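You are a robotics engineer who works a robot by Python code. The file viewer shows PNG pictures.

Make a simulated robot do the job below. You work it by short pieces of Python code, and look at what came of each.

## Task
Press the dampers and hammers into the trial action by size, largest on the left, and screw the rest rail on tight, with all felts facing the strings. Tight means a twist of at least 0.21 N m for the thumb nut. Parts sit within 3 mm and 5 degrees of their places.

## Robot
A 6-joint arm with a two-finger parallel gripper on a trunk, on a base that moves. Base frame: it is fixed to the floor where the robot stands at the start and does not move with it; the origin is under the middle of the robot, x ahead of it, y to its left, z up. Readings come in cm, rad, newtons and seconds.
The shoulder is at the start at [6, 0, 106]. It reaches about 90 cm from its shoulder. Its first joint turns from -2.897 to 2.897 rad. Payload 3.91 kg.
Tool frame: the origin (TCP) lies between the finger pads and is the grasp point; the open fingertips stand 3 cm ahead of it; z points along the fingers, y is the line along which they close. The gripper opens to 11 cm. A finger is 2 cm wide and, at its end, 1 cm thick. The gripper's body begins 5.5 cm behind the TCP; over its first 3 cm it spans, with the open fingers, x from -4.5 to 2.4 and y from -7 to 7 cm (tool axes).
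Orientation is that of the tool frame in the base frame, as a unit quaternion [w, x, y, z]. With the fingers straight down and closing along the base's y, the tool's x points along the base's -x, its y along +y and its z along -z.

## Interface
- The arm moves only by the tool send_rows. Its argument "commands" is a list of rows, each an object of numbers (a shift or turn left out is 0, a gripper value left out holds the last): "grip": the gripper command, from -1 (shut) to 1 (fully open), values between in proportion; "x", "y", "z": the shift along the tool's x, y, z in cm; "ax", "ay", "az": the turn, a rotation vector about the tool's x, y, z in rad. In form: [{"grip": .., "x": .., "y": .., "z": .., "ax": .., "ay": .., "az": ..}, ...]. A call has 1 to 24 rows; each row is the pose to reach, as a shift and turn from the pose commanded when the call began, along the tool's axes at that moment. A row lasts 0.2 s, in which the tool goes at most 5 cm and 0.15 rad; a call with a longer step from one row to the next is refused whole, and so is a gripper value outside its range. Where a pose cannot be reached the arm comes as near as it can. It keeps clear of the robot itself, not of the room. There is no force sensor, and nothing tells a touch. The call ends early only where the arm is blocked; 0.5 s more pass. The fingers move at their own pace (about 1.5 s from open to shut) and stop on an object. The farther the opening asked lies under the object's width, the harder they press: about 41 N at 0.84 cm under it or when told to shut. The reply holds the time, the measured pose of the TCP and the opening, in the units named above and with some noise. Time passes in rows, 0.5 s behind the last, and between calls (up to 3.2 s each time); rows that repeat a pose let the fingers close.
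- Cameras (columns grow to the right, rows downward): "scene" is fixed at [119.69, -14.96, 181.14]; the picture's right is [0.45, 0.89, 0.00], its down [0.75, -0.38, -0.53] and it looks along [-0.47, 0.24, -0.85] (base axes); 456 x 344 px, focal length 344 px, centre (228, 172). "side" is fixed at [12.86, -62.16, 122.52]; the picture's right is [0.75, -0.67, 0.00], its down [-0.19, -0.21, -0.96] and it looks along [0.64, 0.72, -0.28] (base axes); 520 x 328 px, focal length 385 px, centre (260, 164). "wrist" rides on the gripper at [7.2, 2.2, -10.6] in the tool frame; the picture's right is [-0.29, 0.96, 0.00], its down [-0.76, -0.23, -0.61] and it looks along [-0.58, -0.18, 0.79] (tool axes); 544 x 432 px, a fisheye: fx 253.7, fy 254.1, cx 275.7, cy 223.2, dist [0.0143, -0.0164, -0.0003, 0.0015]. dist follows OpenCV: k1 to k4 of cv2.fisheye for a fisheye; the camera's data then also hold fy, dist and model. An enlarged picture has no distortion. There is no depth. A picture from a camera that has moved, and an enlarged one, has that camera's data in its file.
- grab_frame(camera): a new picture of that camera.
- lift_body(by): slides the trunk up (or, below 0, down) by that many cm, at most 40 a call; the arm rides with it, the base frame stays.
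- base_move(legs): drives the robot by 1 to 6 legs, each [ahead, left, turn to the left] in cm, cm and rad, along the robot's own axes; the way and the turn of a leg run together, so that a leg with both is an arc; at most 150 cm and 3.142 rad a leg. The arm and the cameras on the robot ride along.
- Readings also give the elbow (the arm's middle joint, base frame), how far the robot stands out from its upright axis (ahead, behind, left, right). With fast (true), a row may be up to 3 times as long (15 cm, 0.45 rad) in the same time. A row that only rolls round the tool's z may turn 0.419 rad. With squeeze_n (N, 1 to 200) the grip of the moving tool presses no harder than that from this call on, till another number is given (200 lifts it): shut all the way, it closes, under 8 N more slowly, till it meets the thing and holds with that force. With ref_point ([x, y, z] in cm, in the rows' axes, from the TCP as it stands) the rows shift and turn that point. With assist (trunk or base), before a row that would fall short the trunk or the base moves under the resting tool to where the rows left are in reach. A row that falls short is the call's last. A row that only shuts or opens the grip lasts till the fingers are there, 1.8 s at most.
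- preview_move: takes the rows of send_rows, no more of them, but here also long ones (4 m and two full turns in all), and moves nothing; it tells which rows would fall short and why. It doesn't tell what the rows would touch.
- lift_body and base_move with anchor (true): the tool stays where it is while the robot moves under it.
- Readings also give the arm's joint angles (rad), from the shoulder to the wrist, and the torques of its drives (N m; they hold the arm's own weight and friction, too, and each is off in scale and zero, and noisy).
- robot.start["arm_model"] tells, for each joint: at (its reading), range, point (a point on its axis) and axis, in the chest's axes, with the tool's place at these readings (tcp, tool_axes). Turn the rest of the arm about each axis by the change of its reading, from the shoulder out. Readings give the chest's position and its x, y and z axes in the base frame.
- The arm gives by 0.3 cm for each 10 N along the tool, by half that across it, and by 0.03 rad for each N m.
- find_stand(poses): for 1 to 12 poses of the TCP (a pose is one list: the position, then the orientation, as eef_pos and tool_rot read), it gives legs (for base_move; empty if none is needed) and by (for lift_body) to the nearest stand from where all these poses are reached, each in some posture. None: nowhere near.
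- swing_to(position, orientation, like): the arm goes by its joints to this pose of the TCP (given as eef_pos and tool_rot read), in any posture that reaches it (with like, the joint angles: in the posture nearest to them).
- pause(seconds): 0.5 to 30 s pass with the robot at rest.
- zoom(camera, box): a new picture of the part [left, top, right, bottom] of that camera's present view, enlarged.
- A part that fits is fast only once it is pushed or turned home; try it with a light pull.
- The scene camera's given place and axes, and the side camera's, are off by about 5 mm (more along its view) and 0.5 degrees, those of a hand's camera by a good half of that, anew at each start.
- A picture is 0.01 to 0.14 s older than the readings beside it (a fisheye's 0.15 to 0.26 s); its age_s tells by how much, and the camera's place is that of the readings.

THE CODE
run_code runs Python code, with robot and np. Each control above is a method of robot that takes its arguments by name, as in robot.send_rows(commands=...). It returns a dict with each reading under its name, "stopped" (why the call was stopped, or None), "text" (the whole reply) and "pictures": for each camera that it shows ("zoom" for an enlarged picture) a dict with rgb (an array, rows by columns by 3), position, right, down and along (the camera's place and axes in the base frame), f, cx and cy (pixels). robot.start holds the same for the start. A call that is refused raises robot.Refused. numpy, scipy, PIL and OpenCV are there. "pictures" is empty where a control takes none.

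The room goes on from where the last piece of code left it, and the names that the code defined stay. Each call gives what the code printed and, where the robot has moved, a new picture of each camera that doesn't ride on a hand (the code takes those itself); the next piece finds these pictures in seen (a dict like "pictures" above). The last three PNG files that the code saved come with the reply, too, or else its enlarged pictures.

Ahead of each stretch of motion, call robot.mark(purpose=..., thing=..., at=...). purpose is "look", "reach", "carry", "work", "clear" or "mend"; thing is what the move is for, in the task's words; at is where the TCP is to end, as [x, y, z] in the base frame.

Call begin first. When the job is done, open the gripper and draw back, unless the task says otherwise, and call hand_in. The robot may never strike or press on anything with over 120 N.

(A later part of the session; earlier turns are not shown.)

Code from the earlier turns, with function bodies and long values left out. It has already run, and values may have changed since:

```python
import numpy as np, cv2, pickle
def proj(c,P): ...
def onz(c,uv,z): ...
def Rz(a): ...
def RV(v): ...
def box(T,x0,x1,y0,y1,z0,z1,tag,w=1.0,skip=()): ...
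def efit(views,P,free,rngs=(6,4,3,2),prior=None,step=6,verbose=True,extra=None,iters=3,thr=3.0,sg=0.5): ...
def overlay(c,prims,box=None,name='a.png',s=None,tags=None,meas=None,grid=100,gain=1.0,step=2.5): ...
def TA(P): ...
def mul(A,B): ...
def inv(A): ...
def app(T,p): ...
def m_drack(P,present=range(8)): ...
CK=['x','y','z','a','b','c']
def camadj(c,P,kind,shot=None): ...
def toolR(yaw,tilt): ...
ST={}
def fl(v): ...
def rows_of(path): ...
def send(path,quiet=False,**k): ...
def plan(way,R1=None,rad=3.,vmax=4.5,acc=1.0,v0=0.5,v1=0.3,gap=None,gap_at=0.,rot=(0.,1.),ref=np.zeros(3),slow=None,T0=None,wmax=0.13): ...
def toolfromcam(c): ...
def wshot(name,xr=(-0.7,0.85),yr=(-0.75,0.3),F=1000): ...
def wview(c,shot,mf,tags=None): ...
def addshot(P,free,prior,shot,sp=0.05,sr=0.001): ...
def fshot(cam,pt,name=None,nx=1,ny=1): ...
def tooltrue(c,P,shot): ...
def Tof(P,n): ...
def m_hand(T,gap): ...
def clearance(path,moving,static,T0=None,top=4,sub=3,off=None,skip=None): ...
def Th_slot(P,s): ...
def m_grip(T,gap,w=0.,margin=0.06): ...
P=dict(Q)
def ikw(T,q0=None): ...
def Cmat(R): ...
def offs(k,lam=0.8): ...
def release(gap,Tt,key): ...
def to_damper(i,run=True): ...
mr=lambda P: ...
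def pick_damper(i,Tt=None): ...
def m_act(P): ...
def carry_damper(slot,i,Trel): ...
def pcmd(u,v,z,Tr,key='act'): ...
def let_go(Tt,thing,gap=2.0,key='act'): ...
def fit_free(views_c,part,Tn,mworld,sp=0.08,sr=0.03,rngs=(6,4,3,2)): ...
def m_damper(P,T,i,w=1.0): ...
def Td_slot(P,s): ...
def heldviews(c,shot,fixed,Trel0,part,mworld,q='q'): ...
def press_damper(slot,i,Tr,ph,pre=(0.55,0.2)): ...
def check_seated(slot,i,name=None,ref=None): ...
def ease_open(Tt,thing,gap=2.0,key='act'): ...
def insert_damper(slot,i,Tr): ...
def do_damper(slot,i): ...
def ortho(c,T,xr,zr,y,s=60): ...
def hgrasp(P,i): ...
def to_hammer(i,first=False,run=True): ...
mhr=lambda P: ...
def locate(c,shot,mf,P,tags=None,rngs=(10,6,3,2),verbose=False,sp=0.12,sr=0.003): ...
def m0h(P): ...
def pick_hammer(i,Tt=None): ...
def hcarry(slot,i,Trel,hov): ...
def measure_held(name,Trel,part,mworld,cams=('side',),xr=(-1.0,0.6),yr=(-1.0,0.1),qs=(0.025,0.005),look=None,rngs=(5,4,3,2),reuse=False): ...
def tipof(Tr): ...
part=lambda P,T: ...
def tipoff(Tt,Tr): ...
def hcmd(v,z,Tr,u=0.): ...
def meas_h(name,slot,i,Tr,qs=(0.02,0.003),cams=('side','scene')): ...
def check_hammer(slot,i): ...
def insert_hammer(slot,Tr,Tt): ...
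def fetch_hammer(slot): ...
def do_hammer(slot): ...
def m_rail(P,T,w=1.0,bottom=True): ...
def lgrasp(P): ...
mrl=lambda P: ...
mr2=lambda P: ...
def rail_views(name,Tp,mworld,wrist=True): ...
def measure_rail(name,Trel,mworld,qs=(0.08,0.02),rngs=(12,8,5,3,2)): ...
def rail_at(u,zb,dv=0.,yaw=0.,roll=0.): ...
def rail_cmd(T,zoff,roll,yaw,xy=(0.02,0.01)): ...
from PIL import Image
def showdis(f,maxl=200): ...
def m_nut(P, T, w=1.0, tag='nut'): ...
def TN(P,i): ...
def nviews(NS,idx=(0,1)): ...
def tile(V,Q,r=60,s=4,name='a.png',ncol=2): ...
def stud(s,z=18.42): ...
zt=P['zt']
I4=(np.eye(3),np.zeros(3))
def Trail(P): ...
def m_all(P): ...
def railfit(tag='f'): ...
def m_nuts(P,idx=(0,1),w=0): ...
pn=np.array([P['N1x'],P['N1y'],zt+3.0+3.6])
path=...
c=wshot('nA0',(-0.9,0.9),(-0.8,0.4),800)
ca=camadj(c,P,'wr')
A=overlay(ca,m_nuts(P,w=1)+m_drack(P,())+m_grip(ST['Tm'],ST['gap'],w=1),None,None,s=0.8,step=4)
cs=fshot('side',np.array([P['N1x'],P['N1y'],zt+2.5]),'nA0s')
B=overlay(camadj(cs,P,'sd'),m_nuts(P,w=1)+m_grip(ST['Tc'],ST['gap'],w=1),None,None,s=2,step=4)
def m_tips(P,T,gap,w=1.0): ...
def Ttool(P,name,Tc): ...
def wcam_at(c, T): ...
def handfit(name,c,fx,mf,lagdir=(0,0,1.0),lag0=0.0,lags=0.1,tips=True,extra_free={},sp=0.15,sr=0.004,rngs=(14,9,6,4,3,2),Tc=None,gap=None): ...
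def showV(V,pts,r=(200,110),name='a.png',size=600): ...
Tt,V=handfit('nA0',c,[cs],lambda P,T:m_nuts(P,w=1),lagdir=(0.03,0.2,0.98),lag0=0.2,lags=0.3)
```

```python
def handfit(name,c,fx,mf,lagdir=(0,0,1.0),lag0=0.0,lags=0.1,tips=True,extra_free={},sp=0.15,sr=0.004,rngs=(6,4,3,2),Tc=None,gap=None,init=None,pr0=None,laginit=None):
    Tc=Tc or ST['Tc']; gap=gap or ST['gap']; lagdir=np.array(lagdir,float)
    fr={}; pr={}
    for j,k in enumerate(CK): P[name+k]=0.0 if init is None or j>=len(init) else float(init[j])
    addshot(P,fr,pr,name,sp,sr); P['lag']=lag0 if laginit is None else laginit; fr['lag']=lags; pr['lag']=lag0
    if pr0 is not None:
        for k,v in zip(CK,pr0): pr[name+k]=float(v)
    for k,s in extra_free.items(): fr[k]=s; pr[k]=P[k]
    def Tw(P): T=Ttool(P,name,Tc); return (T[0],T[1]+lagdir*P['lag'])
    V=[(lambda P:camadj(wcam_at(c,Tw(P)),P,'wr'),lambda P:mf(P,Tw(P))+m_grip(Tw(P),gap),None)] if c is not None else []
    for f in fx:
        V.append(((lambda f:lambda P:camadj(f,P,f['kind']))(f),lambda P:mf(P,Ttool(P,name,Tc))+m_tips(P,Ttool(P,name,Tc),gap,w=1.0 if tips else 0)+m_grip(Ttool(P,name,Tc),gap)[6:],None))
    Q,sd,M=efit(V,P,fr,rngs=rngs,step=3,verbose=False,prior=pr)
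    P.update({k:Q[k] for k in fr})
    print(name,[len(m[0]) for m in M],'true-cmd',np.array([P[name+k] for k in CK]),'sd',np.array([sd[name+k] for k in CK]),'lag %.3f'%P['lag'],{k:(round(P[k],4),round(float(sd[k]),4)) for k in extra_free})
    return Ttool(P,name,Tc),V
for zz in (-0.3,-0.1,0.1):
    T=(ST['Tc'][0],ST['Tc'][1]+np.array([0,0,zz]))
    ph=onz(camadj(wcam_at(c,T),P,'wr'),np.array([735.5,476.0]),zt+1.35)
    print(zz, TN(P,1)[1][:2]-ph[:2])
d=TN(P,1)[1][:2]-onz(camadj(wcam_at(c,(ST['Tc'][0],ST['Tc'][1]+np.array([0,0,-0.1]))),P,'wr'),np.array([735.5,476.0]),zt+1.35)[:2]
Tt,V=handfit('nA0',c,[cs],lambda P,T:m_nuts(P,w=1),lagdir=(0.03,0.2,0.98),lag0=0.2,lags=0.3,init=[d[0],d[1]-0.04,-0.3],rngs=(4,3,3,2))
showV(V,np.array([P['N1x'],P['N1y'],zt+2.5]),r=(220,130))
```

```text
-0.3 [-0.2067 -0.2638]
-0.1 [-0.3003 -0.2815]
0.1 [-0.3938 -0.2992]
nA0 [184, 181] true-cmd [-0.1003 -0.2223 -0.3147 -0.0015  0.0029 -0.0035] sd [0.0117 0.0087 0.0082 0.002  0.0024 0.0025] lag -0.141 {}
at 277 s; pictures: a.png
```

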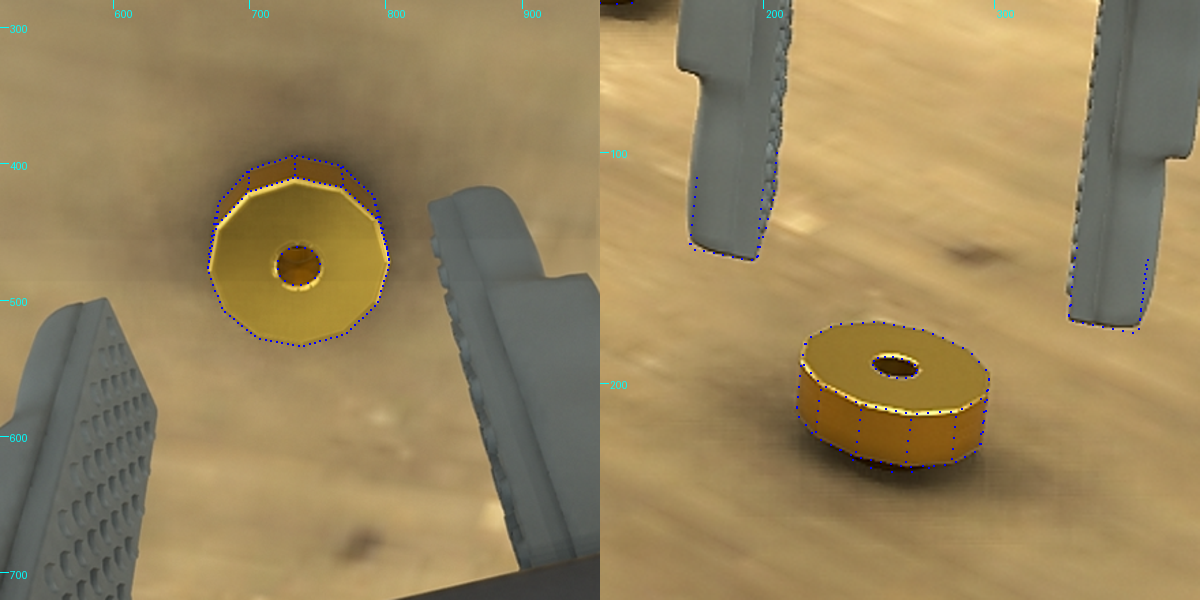

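```python
offN=np.array([-0.13,-0.23,-0.29])
pg=TN(P,1)[1]*np.array([1,1,0])+np.array([0,0,zt+3.0+0.32])-offN
R=toolR(P['N1a']+0.002,0)
robot.mark(purpose='reach',thing='thumb nut',at=fl(pg))
p0=ST['Tc'][1]
path=[(R,np.r_[p0[:2]+(pg-p0)[:2]*f,p0[2]+(pg-p0)[2]*g],None) for f,g in ((0.6,0.25),(1,0.6),(1,0.88),(1,1))]
send(path+[(R,pg,0.0)],squeeze_n=25)
c=wshot('nA1',(-0.6,0.6),(-0.5,0.45),1100)
cs=fshot('side',np.array([P['N1x'],P['N1y'],zt+2.0]),'nA1s')
Tt,V=handfit('nA1',c,[cs],lambda P,T:m_nuts(P,w=1),lag0=0.0,lags=0.05,init=offN,rngs=(8,5,3,2),extra_free={'N1x':0.1,'N1y':0.1,'N1a':0.05,'N1z':0.03})
showV(V,np.array([P['N1x'],P['N1y'],zt+1.5]),r=(220,110))
print(mul(inv(Tt),TN(P,1))[1])
```

```text
t 279.4 pos [ 81.3  -26.38  83.35] m-c [-0.0705 -0.1772 -0.0573] rot m-c [-0.0037  0.0074 -0.0061] gap 2.55 stopped None
   q [0.496, 0.981, 0.0, 0.956, -0.007, 1.208, -0.918] tau [-0.19, -23.15, -0.01, -6.85, -0.14, 0.14, 0.03] chest [23.54, 1.52, 96.08]
nA1 [222, 155] true-cmd [-0.0651 -0.1931 -0.2346 -0.003   0.0046 -0.0021] sd [0.0391 0.0208 0.0254 0.002  0.0019 0.0032] lag -0.147 {'N1x': (81.1744, 0.0389), 'N1y': (-26.4355, 0.0204), 'N1a': (0.4953, 0.0051), 'N1z': (0.0037, 0.0237)}
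[0.1171 0.0215 3.3724]
at 279 s; pictures: scene, side, a.png
```

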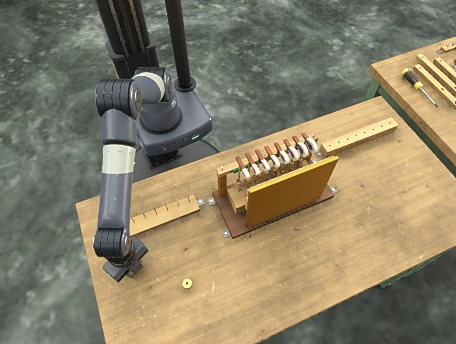

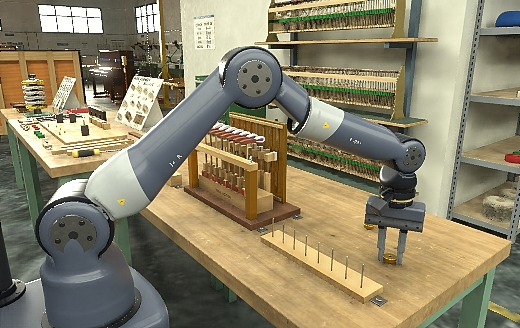

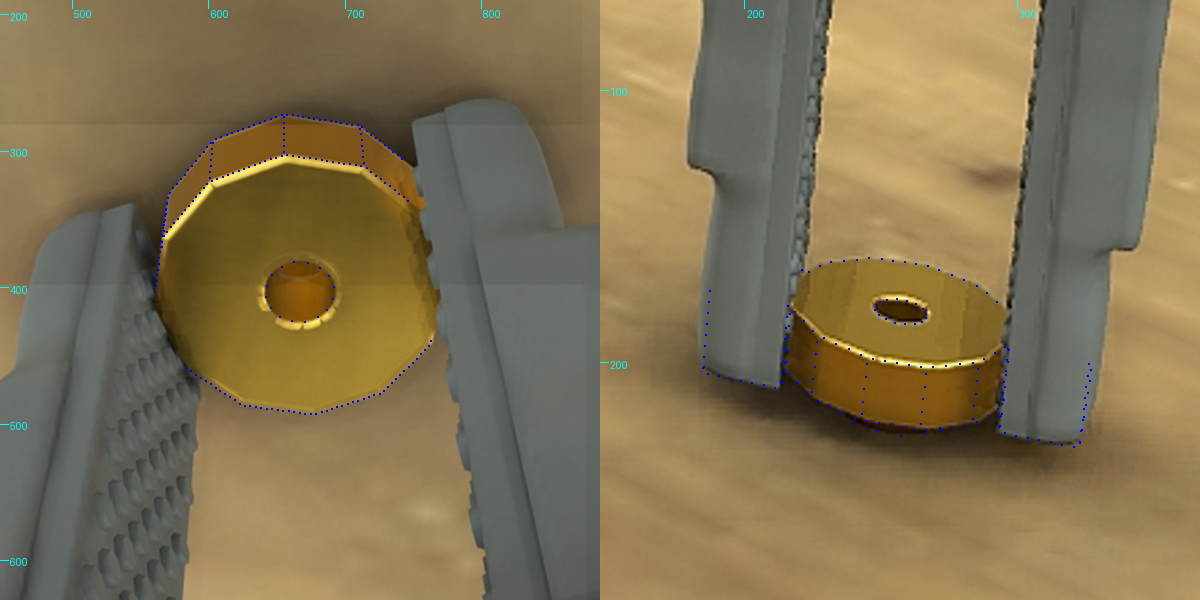

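```python
Tt,V=handfit('nA1',c,[cs],lambda P,T:m_nuts(P,w=1),lag0=0.0,lags=0.005,init=[-0.07,-0.19,-0.25],rngs=(5,3,2),extra_free={'N1x':0.1,'N1y':0.1,'N1a':0.05,'N1z':0.03,'nR':0.03})
Tn_rel=mul(inv(Tt),TN(P,1)); print(Tn_rel)
```

```text
nA1 [213, 159] true-cmd [-0.1459 -0.2248 -0.1853  0.0018 -0.0002  0.0007] sd [0.0394 0.0213 0.0259 0.0021 0.0022 0.0032] lag -0.000 {'N1x': (81.191, 0.0387), 'N1y': (-26.452, 0.0207), 'N1a': (0.5094, 0.0049), 'N1z': (-0.0018, 0.0238), 'nR': (1.3884, 0.0024)}
(array([[-0.9973,  0.0732, -0.0009],
       [ 0.0732,  0.9973,  0.0015],
       [ 0.0011,  0.0015, -1.    ]]), array([ 0.044 , -0.0132,  3.4265]))
at 279 s; pictures: none, as the robot has not moved
```

```python
Tn_rel=(Tn_rel[0],np.array([0.07,0.0,3.40]))
psi0=3.005
offS=np.array([-0.10,-0.18,-0.2])
def nut_cmd(s,zb,psi,off,rel=None):
    rel=Tn_rel[1] if rel is None else rel
    R=toolR(psi,0); return (R,stud(s,zb)-R@rel-off)
Th=nut_cmd(-1,18.42+0.55,psi0,offS)
p0=ST['Tc'][1]
path=plan([p0+np.array([-0.5,1.0,13]),Th[1]+np.array([1.0,-9,5.0]),Th[1]+np.array([0,0,4.0]),Th[1]],R1=Th[0],rad=7,vmax=4.5,acc=1.0,v0=0.6,v1=0.3,rot=(0.0,0.97),wmax=0.145)
print(len(path))
mov=m_hand(I4,2.7)+m_nut(P,Tn_rel)
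clearance(path,mov,m_all(P)+m_nuts(P,(0,)),top=6,off=(np.eye(3),offS))
for R,p,g in path: print(p,round(float(np.arctan2(-R[1,0],-R[0,0])),3),g, np.round(ikw((R,p)),2))
```

```text
24
clear: nutc/stud 0.55@23, nut/stud 0.99@23, fing/stud 1.04@23, fing2/h4wood 1.16@23, fing2/h4shank 1.64@23, fing/h4wood 1.66@23
[ 81.3306 -26.123   84.4453] 0.439 None [ 0.5   0.96  0.    0.96 -0.    1.22 -0.93]
[ 81.2551 -25.972   86.4075] 0.464 None [ 0.49  0.94  0.    0.95 -0.    1.26 -0.95]
[ 81.1441 -25.75    89.2939] 0.539 None [ 0.49  0.9   0.    0.93 -0.    1.32 -1.02]
[ 80.9018 -25.1776  92.5059] 0.674 None [ 0.48  0.85  0.    0.91 -0.    1.38 -1.15]
[ 80.4995 -24.1431  94.8773] 0.814 None [ 0.47  0.81  0.    0.91 -0.    1.42 -1.28]
[ 79.9981 -22.8198  96.6498] 0.953 None [ 0.45  0.77  0.    0.93 -0.    1.44 -1.4 ]
[ 79.4403 -21.3293  97.9706] 1.093 None [ 0.43  0.72  0.    0.96 -0.    1.45 -1.52]
[ 78.8561 -19.7568  98.9496] 1.233 None [ 0.41  0.68  0.    1.   -0.    1.46 -1.64]
[ 78.2671 -18.165   99.713 ] 1.372 None [ 0.39  0.65  0.    1.04 -0.    1.46 -1.76]
[ 77.6929 -16.6126 100.4421] 1.512 None [ 0.36  0.61  0.    1.07 -0.    1.46 -1.87]
[ 77.1279 -15.0852 101.1595] 1.652 None [ 0.34  0.58  0.    1.1  -0.    1.46 -1.99]
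[ 76.5658 -13.5657 101.8732] 1.791 None [ 0.32  0.54  0.    1.13 -0.    1.47 -2.1 ]
[ 76.0007 -12.038  102.5908] 1.931 None [ 0.29  0.51  0.    1.15 -0.    1.48 -2.21]
[ 75.4262 -10.485  103.3203] 2.071 None [ 0.26  0.48  0.    1.18 -0.    1.48 -2.33]
[ 74.8349  -8.8866 104.071 ] 2.21 None [ 0.23  0.45  0.    1.2  -0.    1.49 -2.43]
[ 74.2194  -7.2125 104.8491] 2.35 None [ 0.2   0.42  0.    1.21 -0.    1.51 -2.54]
[ 73.592   -5.3831 105.5976] 2.49 None [ 0.16  0.39  0.    1.23 -0.    1.52 -2.64]
[ 72.9569  -3.3037 106.2734] 2.629 None [ 0.12  0.37  0.    1.25 -0.    1.53 -2.74]
[ 72.3221  -0.8034 106.7967] 2.769 None [ 0.06  0.34  0.    1.26 -0.    1.54 -2.82]
[ 71.7648   2.4079 106.8897] 2.903 None [-0.02  0.32  0.    1.28 -0.    1.54 -2.88]
[ 71.4659   5.0884 106.1683] 2.976 None [-0.08  0.32  0.    1.3  -0.    1.51 -2.89]
[ 71.2985   6.5951 104.711 ] 3.002 None [-0.12  0.33  0.    1.34 -0.    1.47 -2.88]
[ 71.2438   7.0876 103.1192] 3.005 None [-0.13  0.34  0.    1.38 -0.    1.43 -2.87]
[ 71.239    7.1313 102.3673] 3.005 None [-0.13  0.34  0.    1.39 -0.    1.41 -2.87]
at 279 s; pictures: none, as the robot has not moved
```

```python
robot.mark(purpose='carry',thing='thumb nut',at=fl(nut_cmd(-1,18.3,psi0,offS)[1]))
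send(path)
def m_actr(P,w=1):
    T=Trail(P); d=np.array([P['rl'+k] for k in CK])
    return m_act(P)+m_rail(P,mul(T,(RV(d[3:]),d[:3])),w=w)
def shots(name,s,z=18.4):
    c=wshot(name,(-0.8,0.8),(-0.7,0.45),1000)
    fx=[fshot(k,stud(s,z),name+k) for k in ('side','scene')]
    return c,fx
c,fx=shots('nA2',-1)
for k in CK: P['nq'+k]=0.0
def Tnut_h(P,T): return mul(mul(T,Tn_rel),Tof(P,'nq'))
mfh=lambda P,T:m_actr(P)+m_nut(P,Tnut_h(P,T))
Tg=(ST['Tc'][0],ST['Tc'][1]+offS)
A=overlay(camadj(wcam_at(c,Tg),P,'wr'),mfh(P,Tg)+m_grip(Tg,ST['gap']),None,None,s=0.8,step=5); A.save('a.png')
B=[np.array(overlay(camadj(f,P,f['kind']),mfh(P,Tg)+m_tips(P,Tg,ST['gap']),[f['rgb'].shape[1]//2-120,f['rgb'].shape[0]//2-120,f['rgb'].shape[1]//2+120,f['rgb'].shape[0]//2+120],None,s=2.8,step=5)) for f in fx]
Image.fromarray(np.hstack(B)).save('b.png')
```

```text
t 284.7 pos [ 71.2    7.33 102.25] m-c [-0.039   0.1987 -0.1173] rot m-c [-0.0019  0.0021 -0.0035] gap 2.54 stopped None
   q [-0.129, 0.346, 0.0, 1.393, -0.002, 1.407, -2.866] tau [-0.33, -13.61, -0.04, -7.3, -0.16, 0.13, -0.05] chest [23.54, 1.52, 96.02]
at 285 s; pictures: scene, side, a.png, b.png
```

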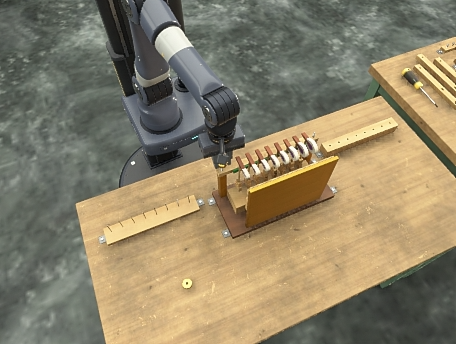

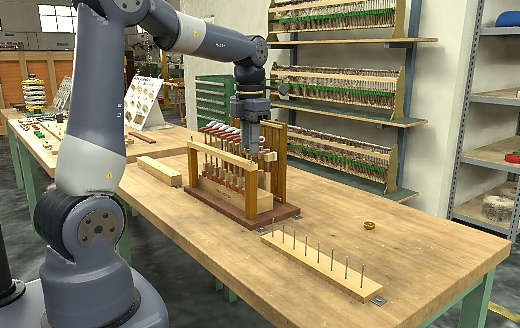

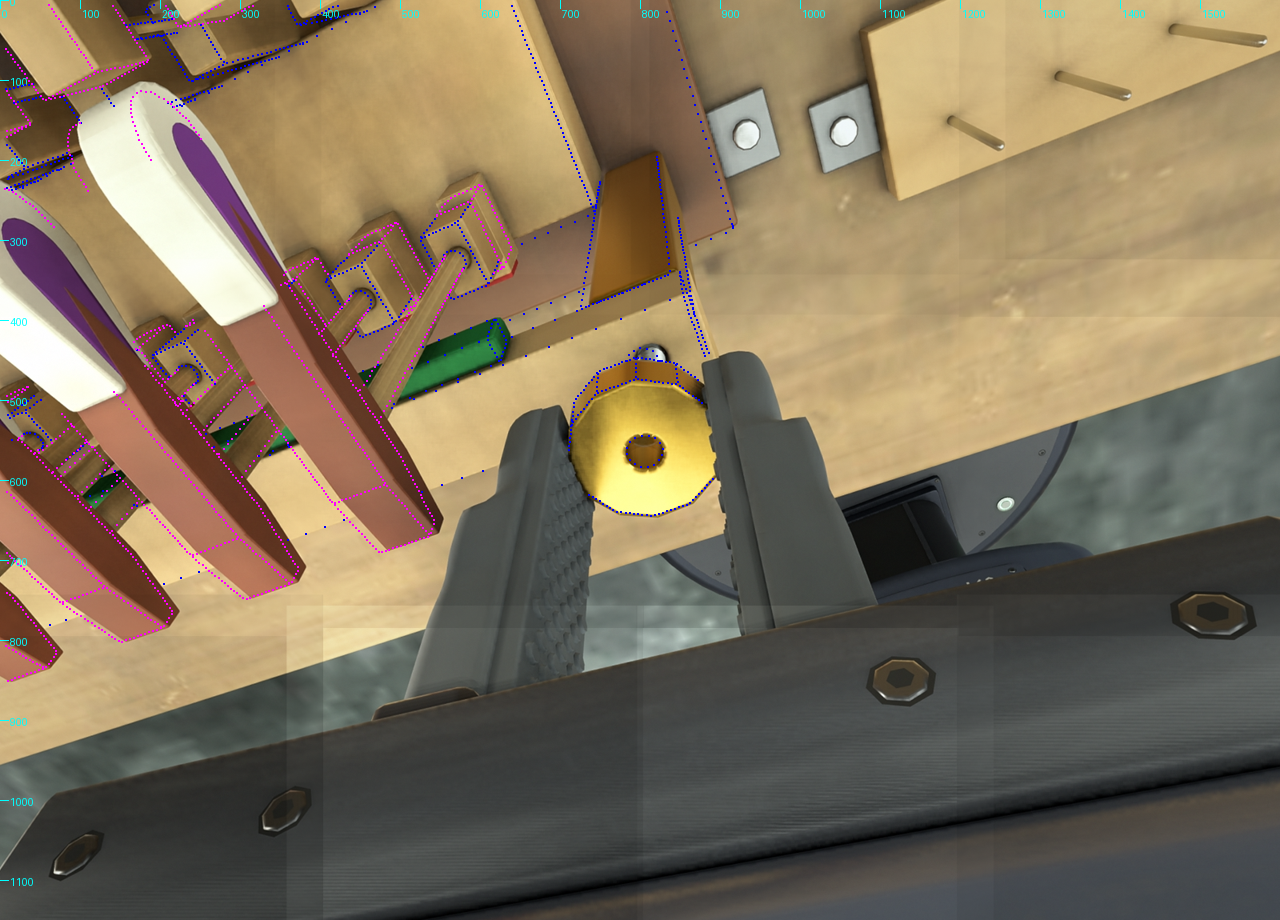

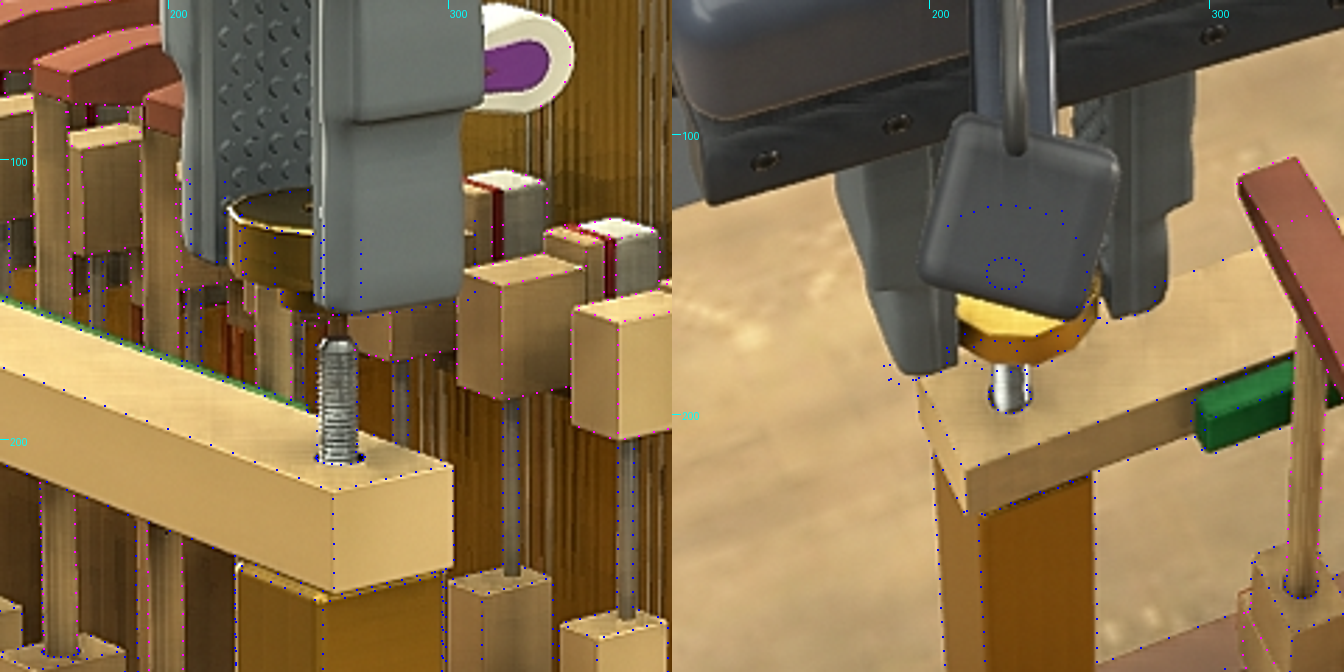

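```python
def m_camocc(T): return [dict(box(T,5.0,10.2,0,4.6,-14.3,-9.2,'cam',w=0),margin=0.1)]
def mfh(P,T): return m_actr(P)+m_nut(P,Tnut_h(P,T))
def nutfit(name,c,fx,s,init,qs=(0.08,0.02,0.05),lags=0.03,rngs=(12,8,5,3,2),show=True):
    ef={'nqx':qs[0],'nqy':qs[0],'nqz':qs[0],'nqa':qs[1],'nqb':qs[1],'nqc':qs[2]}
    # fixed cameras also see the hand camera as an occluder
    Tt,V=handfit(name,c,fx,mfh2,lag0=0.0,lags=lags,init=init,rngs=rngs,extra_free=ef)
    Tn=Tnut_h(P,Tt); L=mul(inv(TA(P)),Tn)
    print('  nut bottom - stud top (world)',Tn[1]-stud(s),'tilt',Tn[0][:2,2],'rel in hand',mul(inv(Tt),Tn)[1])
    if show: showV(V,stud(s,18.6),r=(260,100),size=560)
    return Tt,Tn,V
def mfh2(P,T): return mfh(P,T)+[dict(box(T,6.0,10.2,0,4.6,-14.3,-11.2,'cam',w=0),margin=0.0)]
Tt,Tn,V=nutfit('nA2',c,fx[:1],-1,[-0.08,0.02,-0.22])
```

```text
nA2 [1352, 1256] true-cmd [-0.0899  0.0518 -0.1689 -0.0019  0.0063 -0.0026] sd [0.0038 0.0029 0.0068 0.0003 0.0003 0.0001] lag -0.077 {'nqx': (-0.0134, 0.0056), 'nqy': (-0.0459, 0.0043), 'nqz': (-0.0255, 0.008), 'nqa': (-0.0271, 0.0036), 'nqb': (0.0405, 0.0024), 'nqc': (0.052, 0.005)}
  nut bottom - stud top (world) [0.005  0.2701 0.5552] tilt [-0.0364 -0.025 ] rel in hand [ 0.08   -0.0468  3.4254]
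at 285 s; pictures: a.png
```

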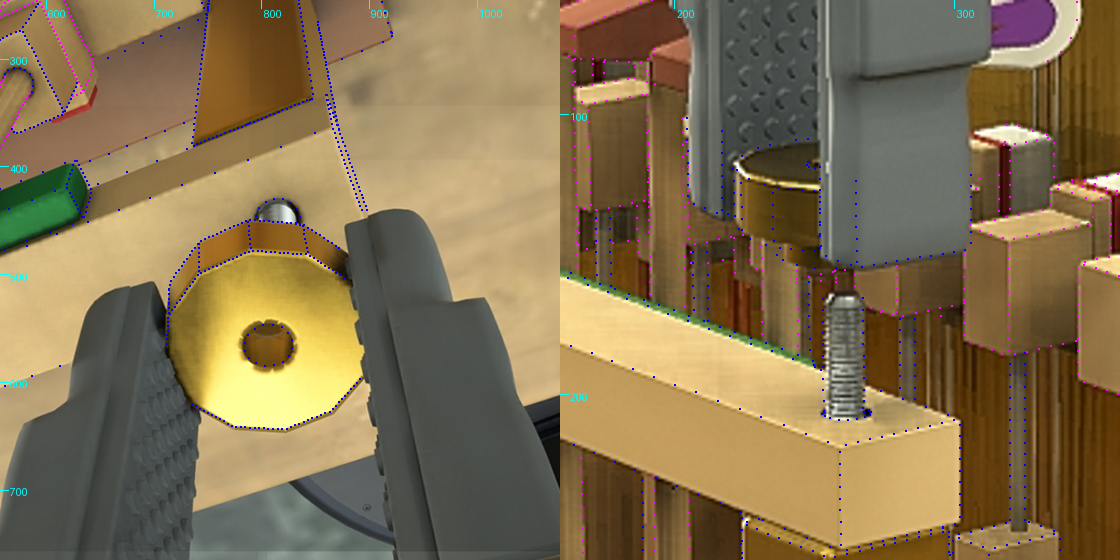

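```python
for k in CK: P['nq'+k]=0.0
P['nqc']=0.04
Tt,Tn,V=nutfit('nA2',c,fx,-1,[-0.08,0.05,-0.18],qs=(0.06,0.001,0.05),rngs=(6,4,3,2))
print(ST['r']['text'])
```

```text
nA2 [1345, 1249, 385] true-cmd [-0.0908  0.0501 -0.1745 -0.0017  0.0062 -0.0026] sd [0.0038 0.0029 0.007  0.0003 0.0003 0.0001] lag -0.074 {'nqx': (0.0297, 0.004), 'nqy': (-0.0283, 0.0024), 'nqz': (-0.0622, 0.0074), 'nqa': (-0.0001, 0.001), 'nqb': (0.0003, 0.0009), 'nqc': (0.0809, 0.0053)}
  nut bottom - stud top (world) [-0.0401  0.2543  0.5131] tilt [0.0048 0.0003] rel in hand [ 0.0383 -0.0261  3.4622]
t: 284.7
eef_pos: [71.2, 7.33, 102.25]
tool_rot: [0.001, 0.998, -0.07, -0.001]
finger_gap: 2.54
joint angles: [-0.129, 0.346, 0.0, 1.393, -0.002, 1.407, -2.866]
joint torques: [-0.33, -13.61, -0.04, -7.3, -0.16, 0.13, -0.05]
elbow: [38.57, 2.69, 131.28]
joints allow a turn about the tool's z of: [5.76, 0.0]
trunk travel left (down, up): [-40.1, 18.9]
robot x, y, heading: [23.37, 1.5, 0.007]
stands out: [57.3, 29.6, 29.6, 29.6]
chest position: [23.54, 1.52, 96.02]
chest axes: [[1.0, 0.0061, -0.0006], [-0.0061, 1.0, -0.0006], [0.0006, 0.0006, 1.0]]
at 285 s; pictures: a.png
```

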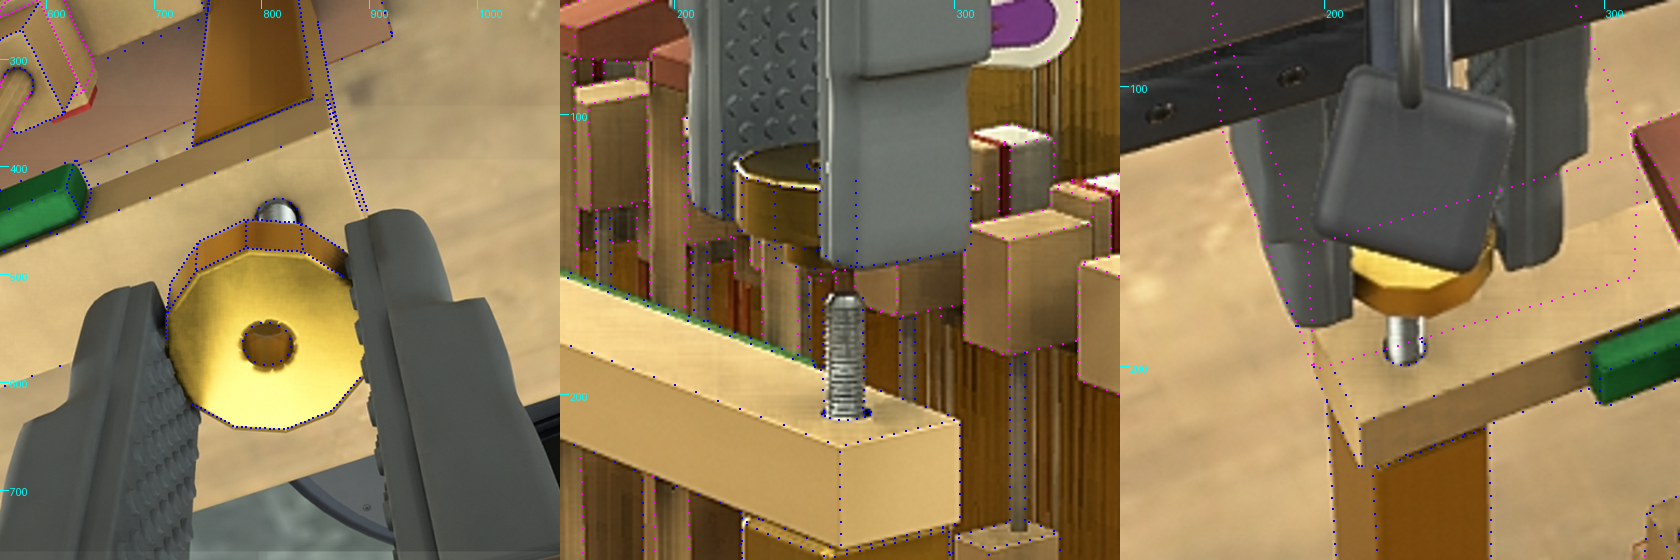

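```python
RT=RV(np.array([0.002,-0.005,0.0]))
SC_={'s':-1,'off':np.array([-0.09,0.03,-0.18]),'rel':np.array([0.045,-0.025,3.44])}
def scmd(psi,zb,rel=None):
    rel=SC_['rel'] if rel is None else rel
    R=toolR(psi,0); return (RT@R,stud(SC_['s'],zb)-R@rel-SC_['off'])
path=[scmd(psi0,z)+(None,) for z in (18.75,18.58,18.44,18.32,18.22)]
print(path[-1][1]-ST['Tc'][1])
tau0=np.array(ST['r']['joint torques'])
send(path)
c,fx=shots('nA3',-1)
Tt,Tn,V=nutfit('nA3',c,fx[:1],-1,[-0.09,0.03,-0.15,-0.002,0.005,-0.002],qs=(0.03,0.003,0.05),rngs=(8,6,4,3,2))
```

```text
[ 0.0114 -0.2382 -0.73  ]
t 286.0 pos [ 71.27   6.88 101.76] m-c [ 0.0197 -0.0131  0.1227] rot m-c [-0.002   0.005  -0.0035] gap 2.54 stopped None
   q [-0.12, 0.349, 0.0, 1.405, 0.002, 1.388, -2.875] tau [-0.13, -11.71, 0.31, -6.38, -0.48, 0.0, 0.07] chest [23.53, 1.53, 96.03]
nA3 [1309, 1242] true-cmd [-0.0603 -0.0441 -0.0327 -0.0013  0.0093 -0.0029] sd [0.0036 0.0031 0.0073 0.0003 0.0003 0.0002] lag -0.059 {'nqx': (0.0225, 0.0051), 'nqy': (-0.0287, 0.0034), 'nqz': (-0.053, 0.0075), 'nqa': (-0.0012, 0.0023), 'nqb': (0.0012, 0.002), 'nqc': (0.0795, 0.0056)}
  nut bottom - stud top (world) [ 0.0157 -0.0699 -0.0658] tilt [ 0.0019 -0.0032] rel in hand [ 0.0455 -0.0271  3.453 ]
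at 286 s; pictures: scene, side, a.png
```

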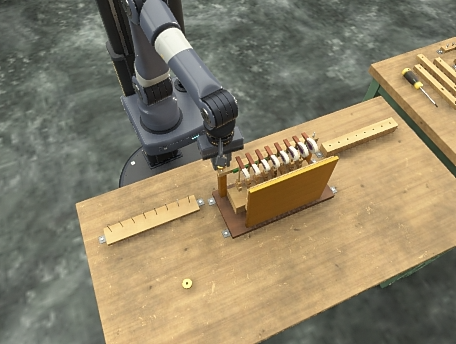

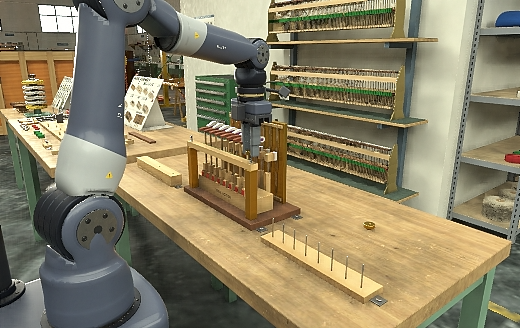

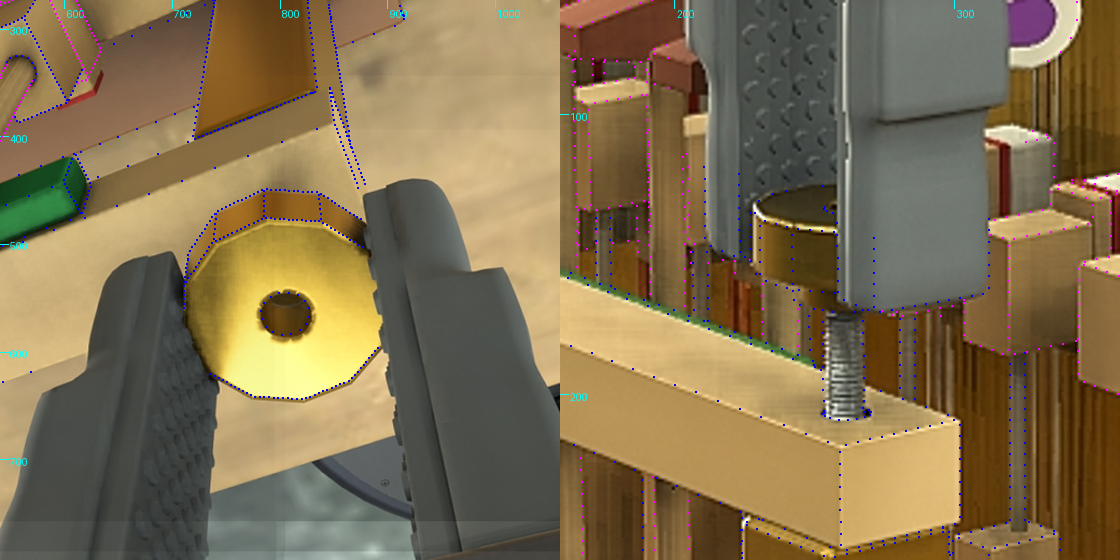

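```python
robot.mark(purpose='work',thing='thumb nut',at=fl(scmd(0,16.6)[1]))
def zrot(T,a,dz=0.0,dxy=(0,0)):
    # turn about the tool's own z by a (clockwise from above), go dz along the tool
    return (T[0]@Rz(a),T[1]+T[0][:,2]*dz+np.array([dxy[0],dxy[1],0]))
T0=ST['Tc']
angs=[0.10,0.24,0.385]; 
rest=5.76-0.385
steps=np.array([0.3]+[0.4]*12+[0.2,0.075]); steps*=rest/steps.sum()
angs+=list(0.385+np.cumsum(steps))
print(np.round(np.diff(np.r_[0,angs]),3))
sh=np.array([0.02,0.07])
path=[zrot(T0,a,0.1*a/6.28,sh*min(1,(i+1)/2))+(None,) for i,a in enumerate(angs)]
try:
    send(path)
except robot.Refused as e:
    print('refused',e)
```

```text
[0.1   0.14  0.145 0.3   0.4   0.4   0.4   0.4   0.4   0.4   0.4   0.4   0.4   0.4   0.4   0.4   0.2   0.075]
t 290.0 pos [ 71.4    7.01 101.43] m-c [ 0.1292  0.0467 -0.1156] rot m-c [-0.      0.0054 -0.0024] gap 2.54 stopped None
   q [-0.12, 0.351, 0.0, 1.408, 0.005, 1.381, 2.882] tau [-0.1, -14.31, 0.12, -7.08, -0.19, -0.1, 0.0] chest [23.54, 1.52, 96.02]
at 290 s; pictures: scene, side
```

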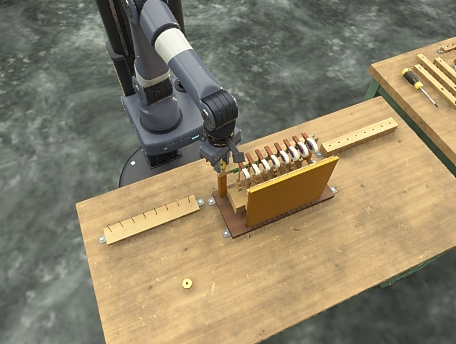

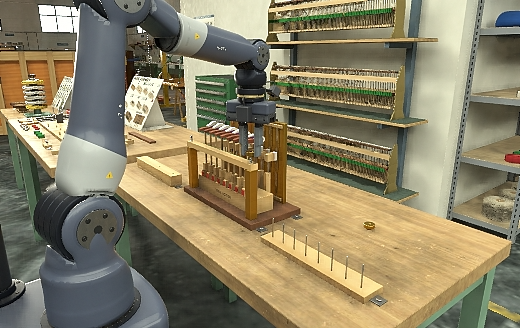

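```python
c,fx=shots('nA4',-1)
Tt,Tn,V=nutfit('nA4',c,fx,-1,[-0.03,-0.0,-0.2,-0.002,0.005,-0.002],qs=(0.04,0.005,0.1),rngs=(10,6,4,3,2))
```

```text
nA4 [786, 1249, 417] true-cmd [-0.0028 -0.0619 -0.2021 -0.0039  0.0124  0.0105] sd [0.0042 0.0039 0.0058 0.0004 0.0004 0.0004] lag -0.055 {'nqx': (0.0123, 0.0047), 'nqy': (-0.022, 0.0042), 'nqz': (-0.0114, 0.0068), 'nqa': (0.0005, 0.0032), 'nqb': (0.0179, 0.0023), 'nqc': (0.1178, 0.0045)}
  nut bottom - stud top (world) [ 0.0781 -0.0058 -0.2855] tilt [-0.0086 -0.0085] rel in hand [ 0.0562 -0.021   3.4114]
at 290 s; pictures: a.png
```

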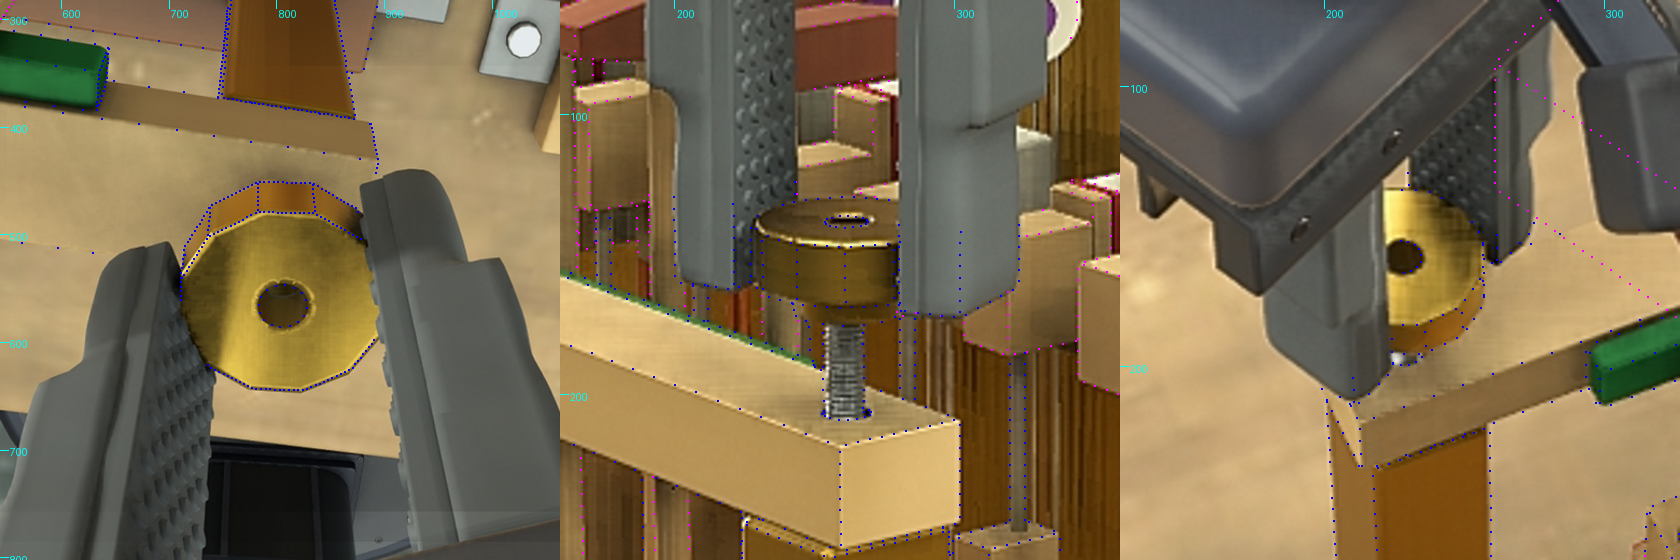

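```python
T0=ST['Tc']
send([zrot(T0,0,0.13,(-0.03,0))+(None,),zrot(T0,0,0.25,(-0.05,0))+(None,)])
c,fx=shots('nA5',-1)
Tt,Tn,V=nutfit('nA5',c,fx,-1,[-0.0,-0.05,-0.1,-0.003,0.01,0.01],qs=(0.04,0.005,0.1),rngs=(10,6,4,3,2))
```

```text
t 290.9 pos [ 71.22   7.   101.26] m-c [-0.002   0.0362 -0.0356] rot m-c [ 0.0043  0.0042 -0.    ] gap 2.54 stopped None
   q [-0.12, 0.351, 0.0, 1.417, 0.003, 1.372, 2.882] tau [0.07, -13.45, 0.17, -7.27, -0.09, 0.0, -0.01] chest [23.55, 1.52, 96.02]
nA5 [809, 1247, 415] true-cmd [-0.0463 -0.0565 -0.2     0.0029  0.0082  0.0019] sd [0.0041 0.0041 0.0059 0.0004 0.0004 0.0004] lag 0.004 {'nqx': (-0.0083, 0.005), 'nqy': (-0.0004, 0.004), 'nqz': (0.0802, 0.0071), 'nqa': (0.0027, 0.0032), 'nqb': (0.0113, 0.0023), 'nqc': (0.1198, 0.0054)}
  nut bottom - stud top (world) [ 0.0287  0.0121 -0.4415] tilt [-0.0082 -0.0099] rel in hand [ 0.0781 -0.0008  3.3198]
at 291 s; pictures: scene, side, a.png
```

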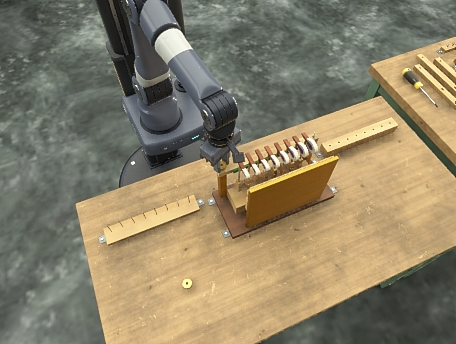

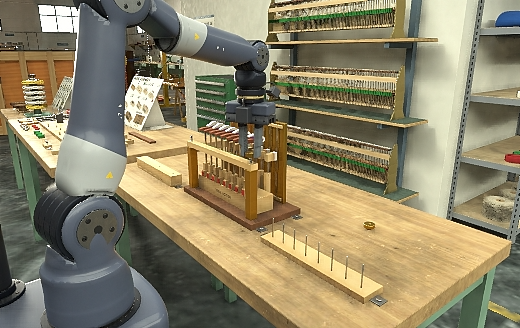

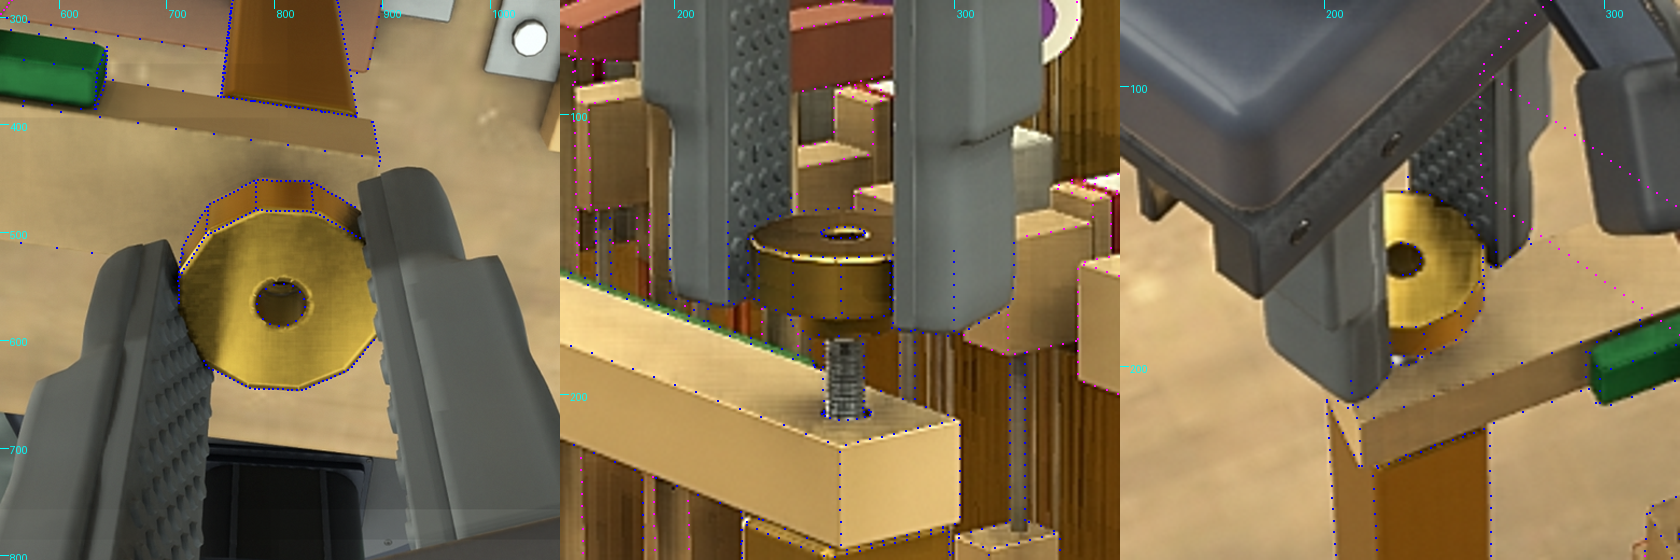

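```python
def stroke_angs(total,vmax=0.41,v0=0.22,v1=0.2):
    n=int(np.ceil((abs(total)-v0-v1)/vmax))
    st=np.r_[v0,np.full(n,(abs(total)-v0-v1)/n),v1]
    return np.sign(total)*np.cumsum(st)
T0=ST['Tc']
an=stroke_angs(-5.76); print(np.round(np.diff(np.r_[0,an]),3))
path=[zrot(T0,a,0.45*abs(a)/5.76)+(None,) for a in an]
send(path)
c,fx=shots('nA6',-1,17.8)
for k in ('nqx','nqy','nqz','nqa','nqb'): P[k]={'nqx':0.02,'nqy':-0.025,'nqz':-0.04}.get(k,0.0)
Tt,Tn,V=nutfit('nA6',c,fx,-1,[-0.05,-0.05,-0.12,-0.001,0.008,0.0],qs=(0.03,0.004,0.1),rngs=(8,5,4,3,2))
```

```text
[-0.22  -0.381 -0.381 -0.381 -0.381 -0.381 -0.381 -0.381 -0.381 -0.381 -0.381 -0.381 -0.381 -0.381 -0.381 -0.2  ]
t 294.5 pos [ 71.22   7.05 100.79] m-c [-0.0043  0.0853 -0.0556] rot m-c [-0.0039  0.0071  0.0005] gap 2.54 stopped None
   q [-0.122, 0.356, 0.0, 1.426, 0.0, 1.36, -2.876] tau [0.19, -13.25, -0.03, -6.68, -0.34, -0.01, 0.03] chest [23.54, 1.52, 96.02]
nA6 [1278, 1269, 368] true-cmd [-0.0572 -0.0886 -0.1712 -0.0027  0.0089 -0.0122] sd [0.0036 0.0036 0.0069 0.0004 0.0003 0.0002] lag -0.044 {'nqx': (0.0253, 0.005), 'nqy': (-0.0226, 0.0038), 'nqz': (-0.0579, 0.0073), 'nqa': (0.0002, 0.0027), 'nqb': (0.0023, 0.0022), 'nqc': (0.0751, 0.0056)}
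  nut bottom - stud top (world) [-0.0089 -0.0541 -1.001 ] tilt [ 0.0004 -0.0004] rel in hand [ 0.0431 -0.0208  3.4579]
at 294 s; pictures: scene, side, a.png
```

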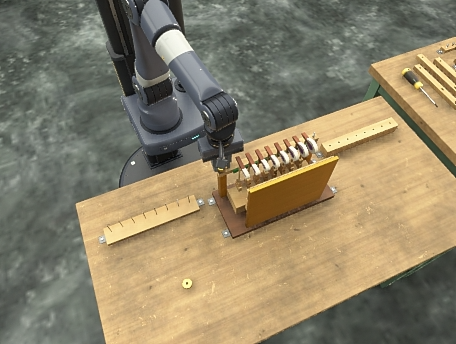

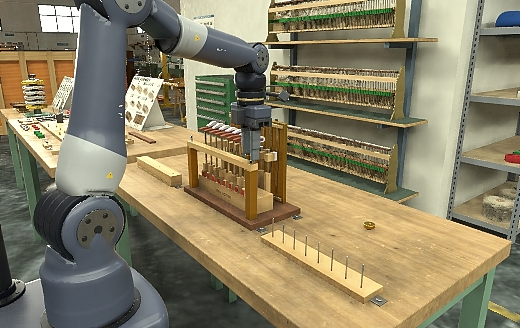

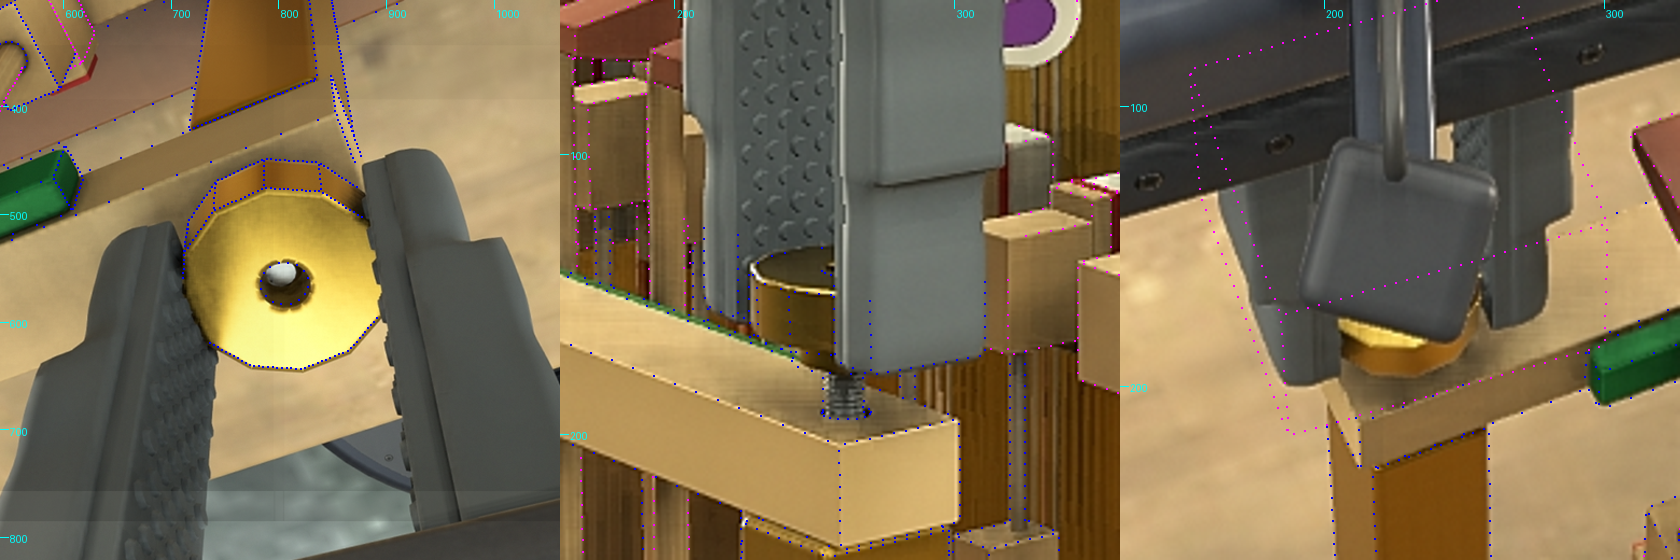

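```python
def state():
    r=ST['r']; return np.array(r['joint torques']),np.array(r['joint angles'])
for i in range(2):
    T0=ST['Tc']
    send([zrot(T0,0,0.15,(0,0.015))+(None,),zrot(T0,0,0.30,(0,0.025))+(None,)])
    if state()[0][1]>-12.3: break
c,fx=shots('nA7',-1,17.6)
Tt,Tn,V=nutfit('nA7',c,fx,-1,[-0.05,-0.07,-0.05,-0.001,0.008,0.0],qs=(0.02,0.004,0.1),rngs=(8,5,4,3,2))
```

```text
t 295.2 pos [ 71.19   7.01 100.26] m-c [-0.0358  0.0197 -0.2856] rot m-c [-0.004   0.0051 -0.0035] gap 2.53 stopped None
   q [-0.126, 0.358, 0.0, 1.433, -0.002, 1.349, -2.871] tau [-0.25, -14.78, 0.18, -7.66, -0.18, 0.05, 0.04] chest [23.56, 1.52, 96.02]
t 295.7 pos [ 71.19   7.01 100.26] m-c [-0.0373 -0.0059  0.0144] rot m-c [-0.004   0.0051 -0.0035] gap 2.52 stopped None
   q [-0.124, 0.36, 0.0, 1.433, -0.002, 1.349, -2.871] tau [0.06, -11.19, 0.16, -5.91, -0.38, -0.17, 0.02] chest [23.53, 1.53, 96.03]
nA7 [1317, 1243, 362] true-cmd [-0.0691 -0.075   0.0386 -0.0029  0.0086 -0.0023] sd [0.0033 0.0029 0.007  0.0003 0.0003 0.0002] lag -0.069 {'nqx': (0.016, 0.0046), 'nqy': (-0.0231, 0.0036), 'nqz': (-0.0737, 0.0069), 'nqa': (-0.0029, 0.0027), 'nqb': (0.0067, 0.0021), 'nqc': (0.0667, 0.0057)}
  nut bottom - stud top (world) [-0.0077  0.0106 -1.4069] tilt [-0.0043 -0.0032] rel in hand [ 0.0524 -0.022   3.4737]
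at 296 s; pictures: scene, side, a.png
```

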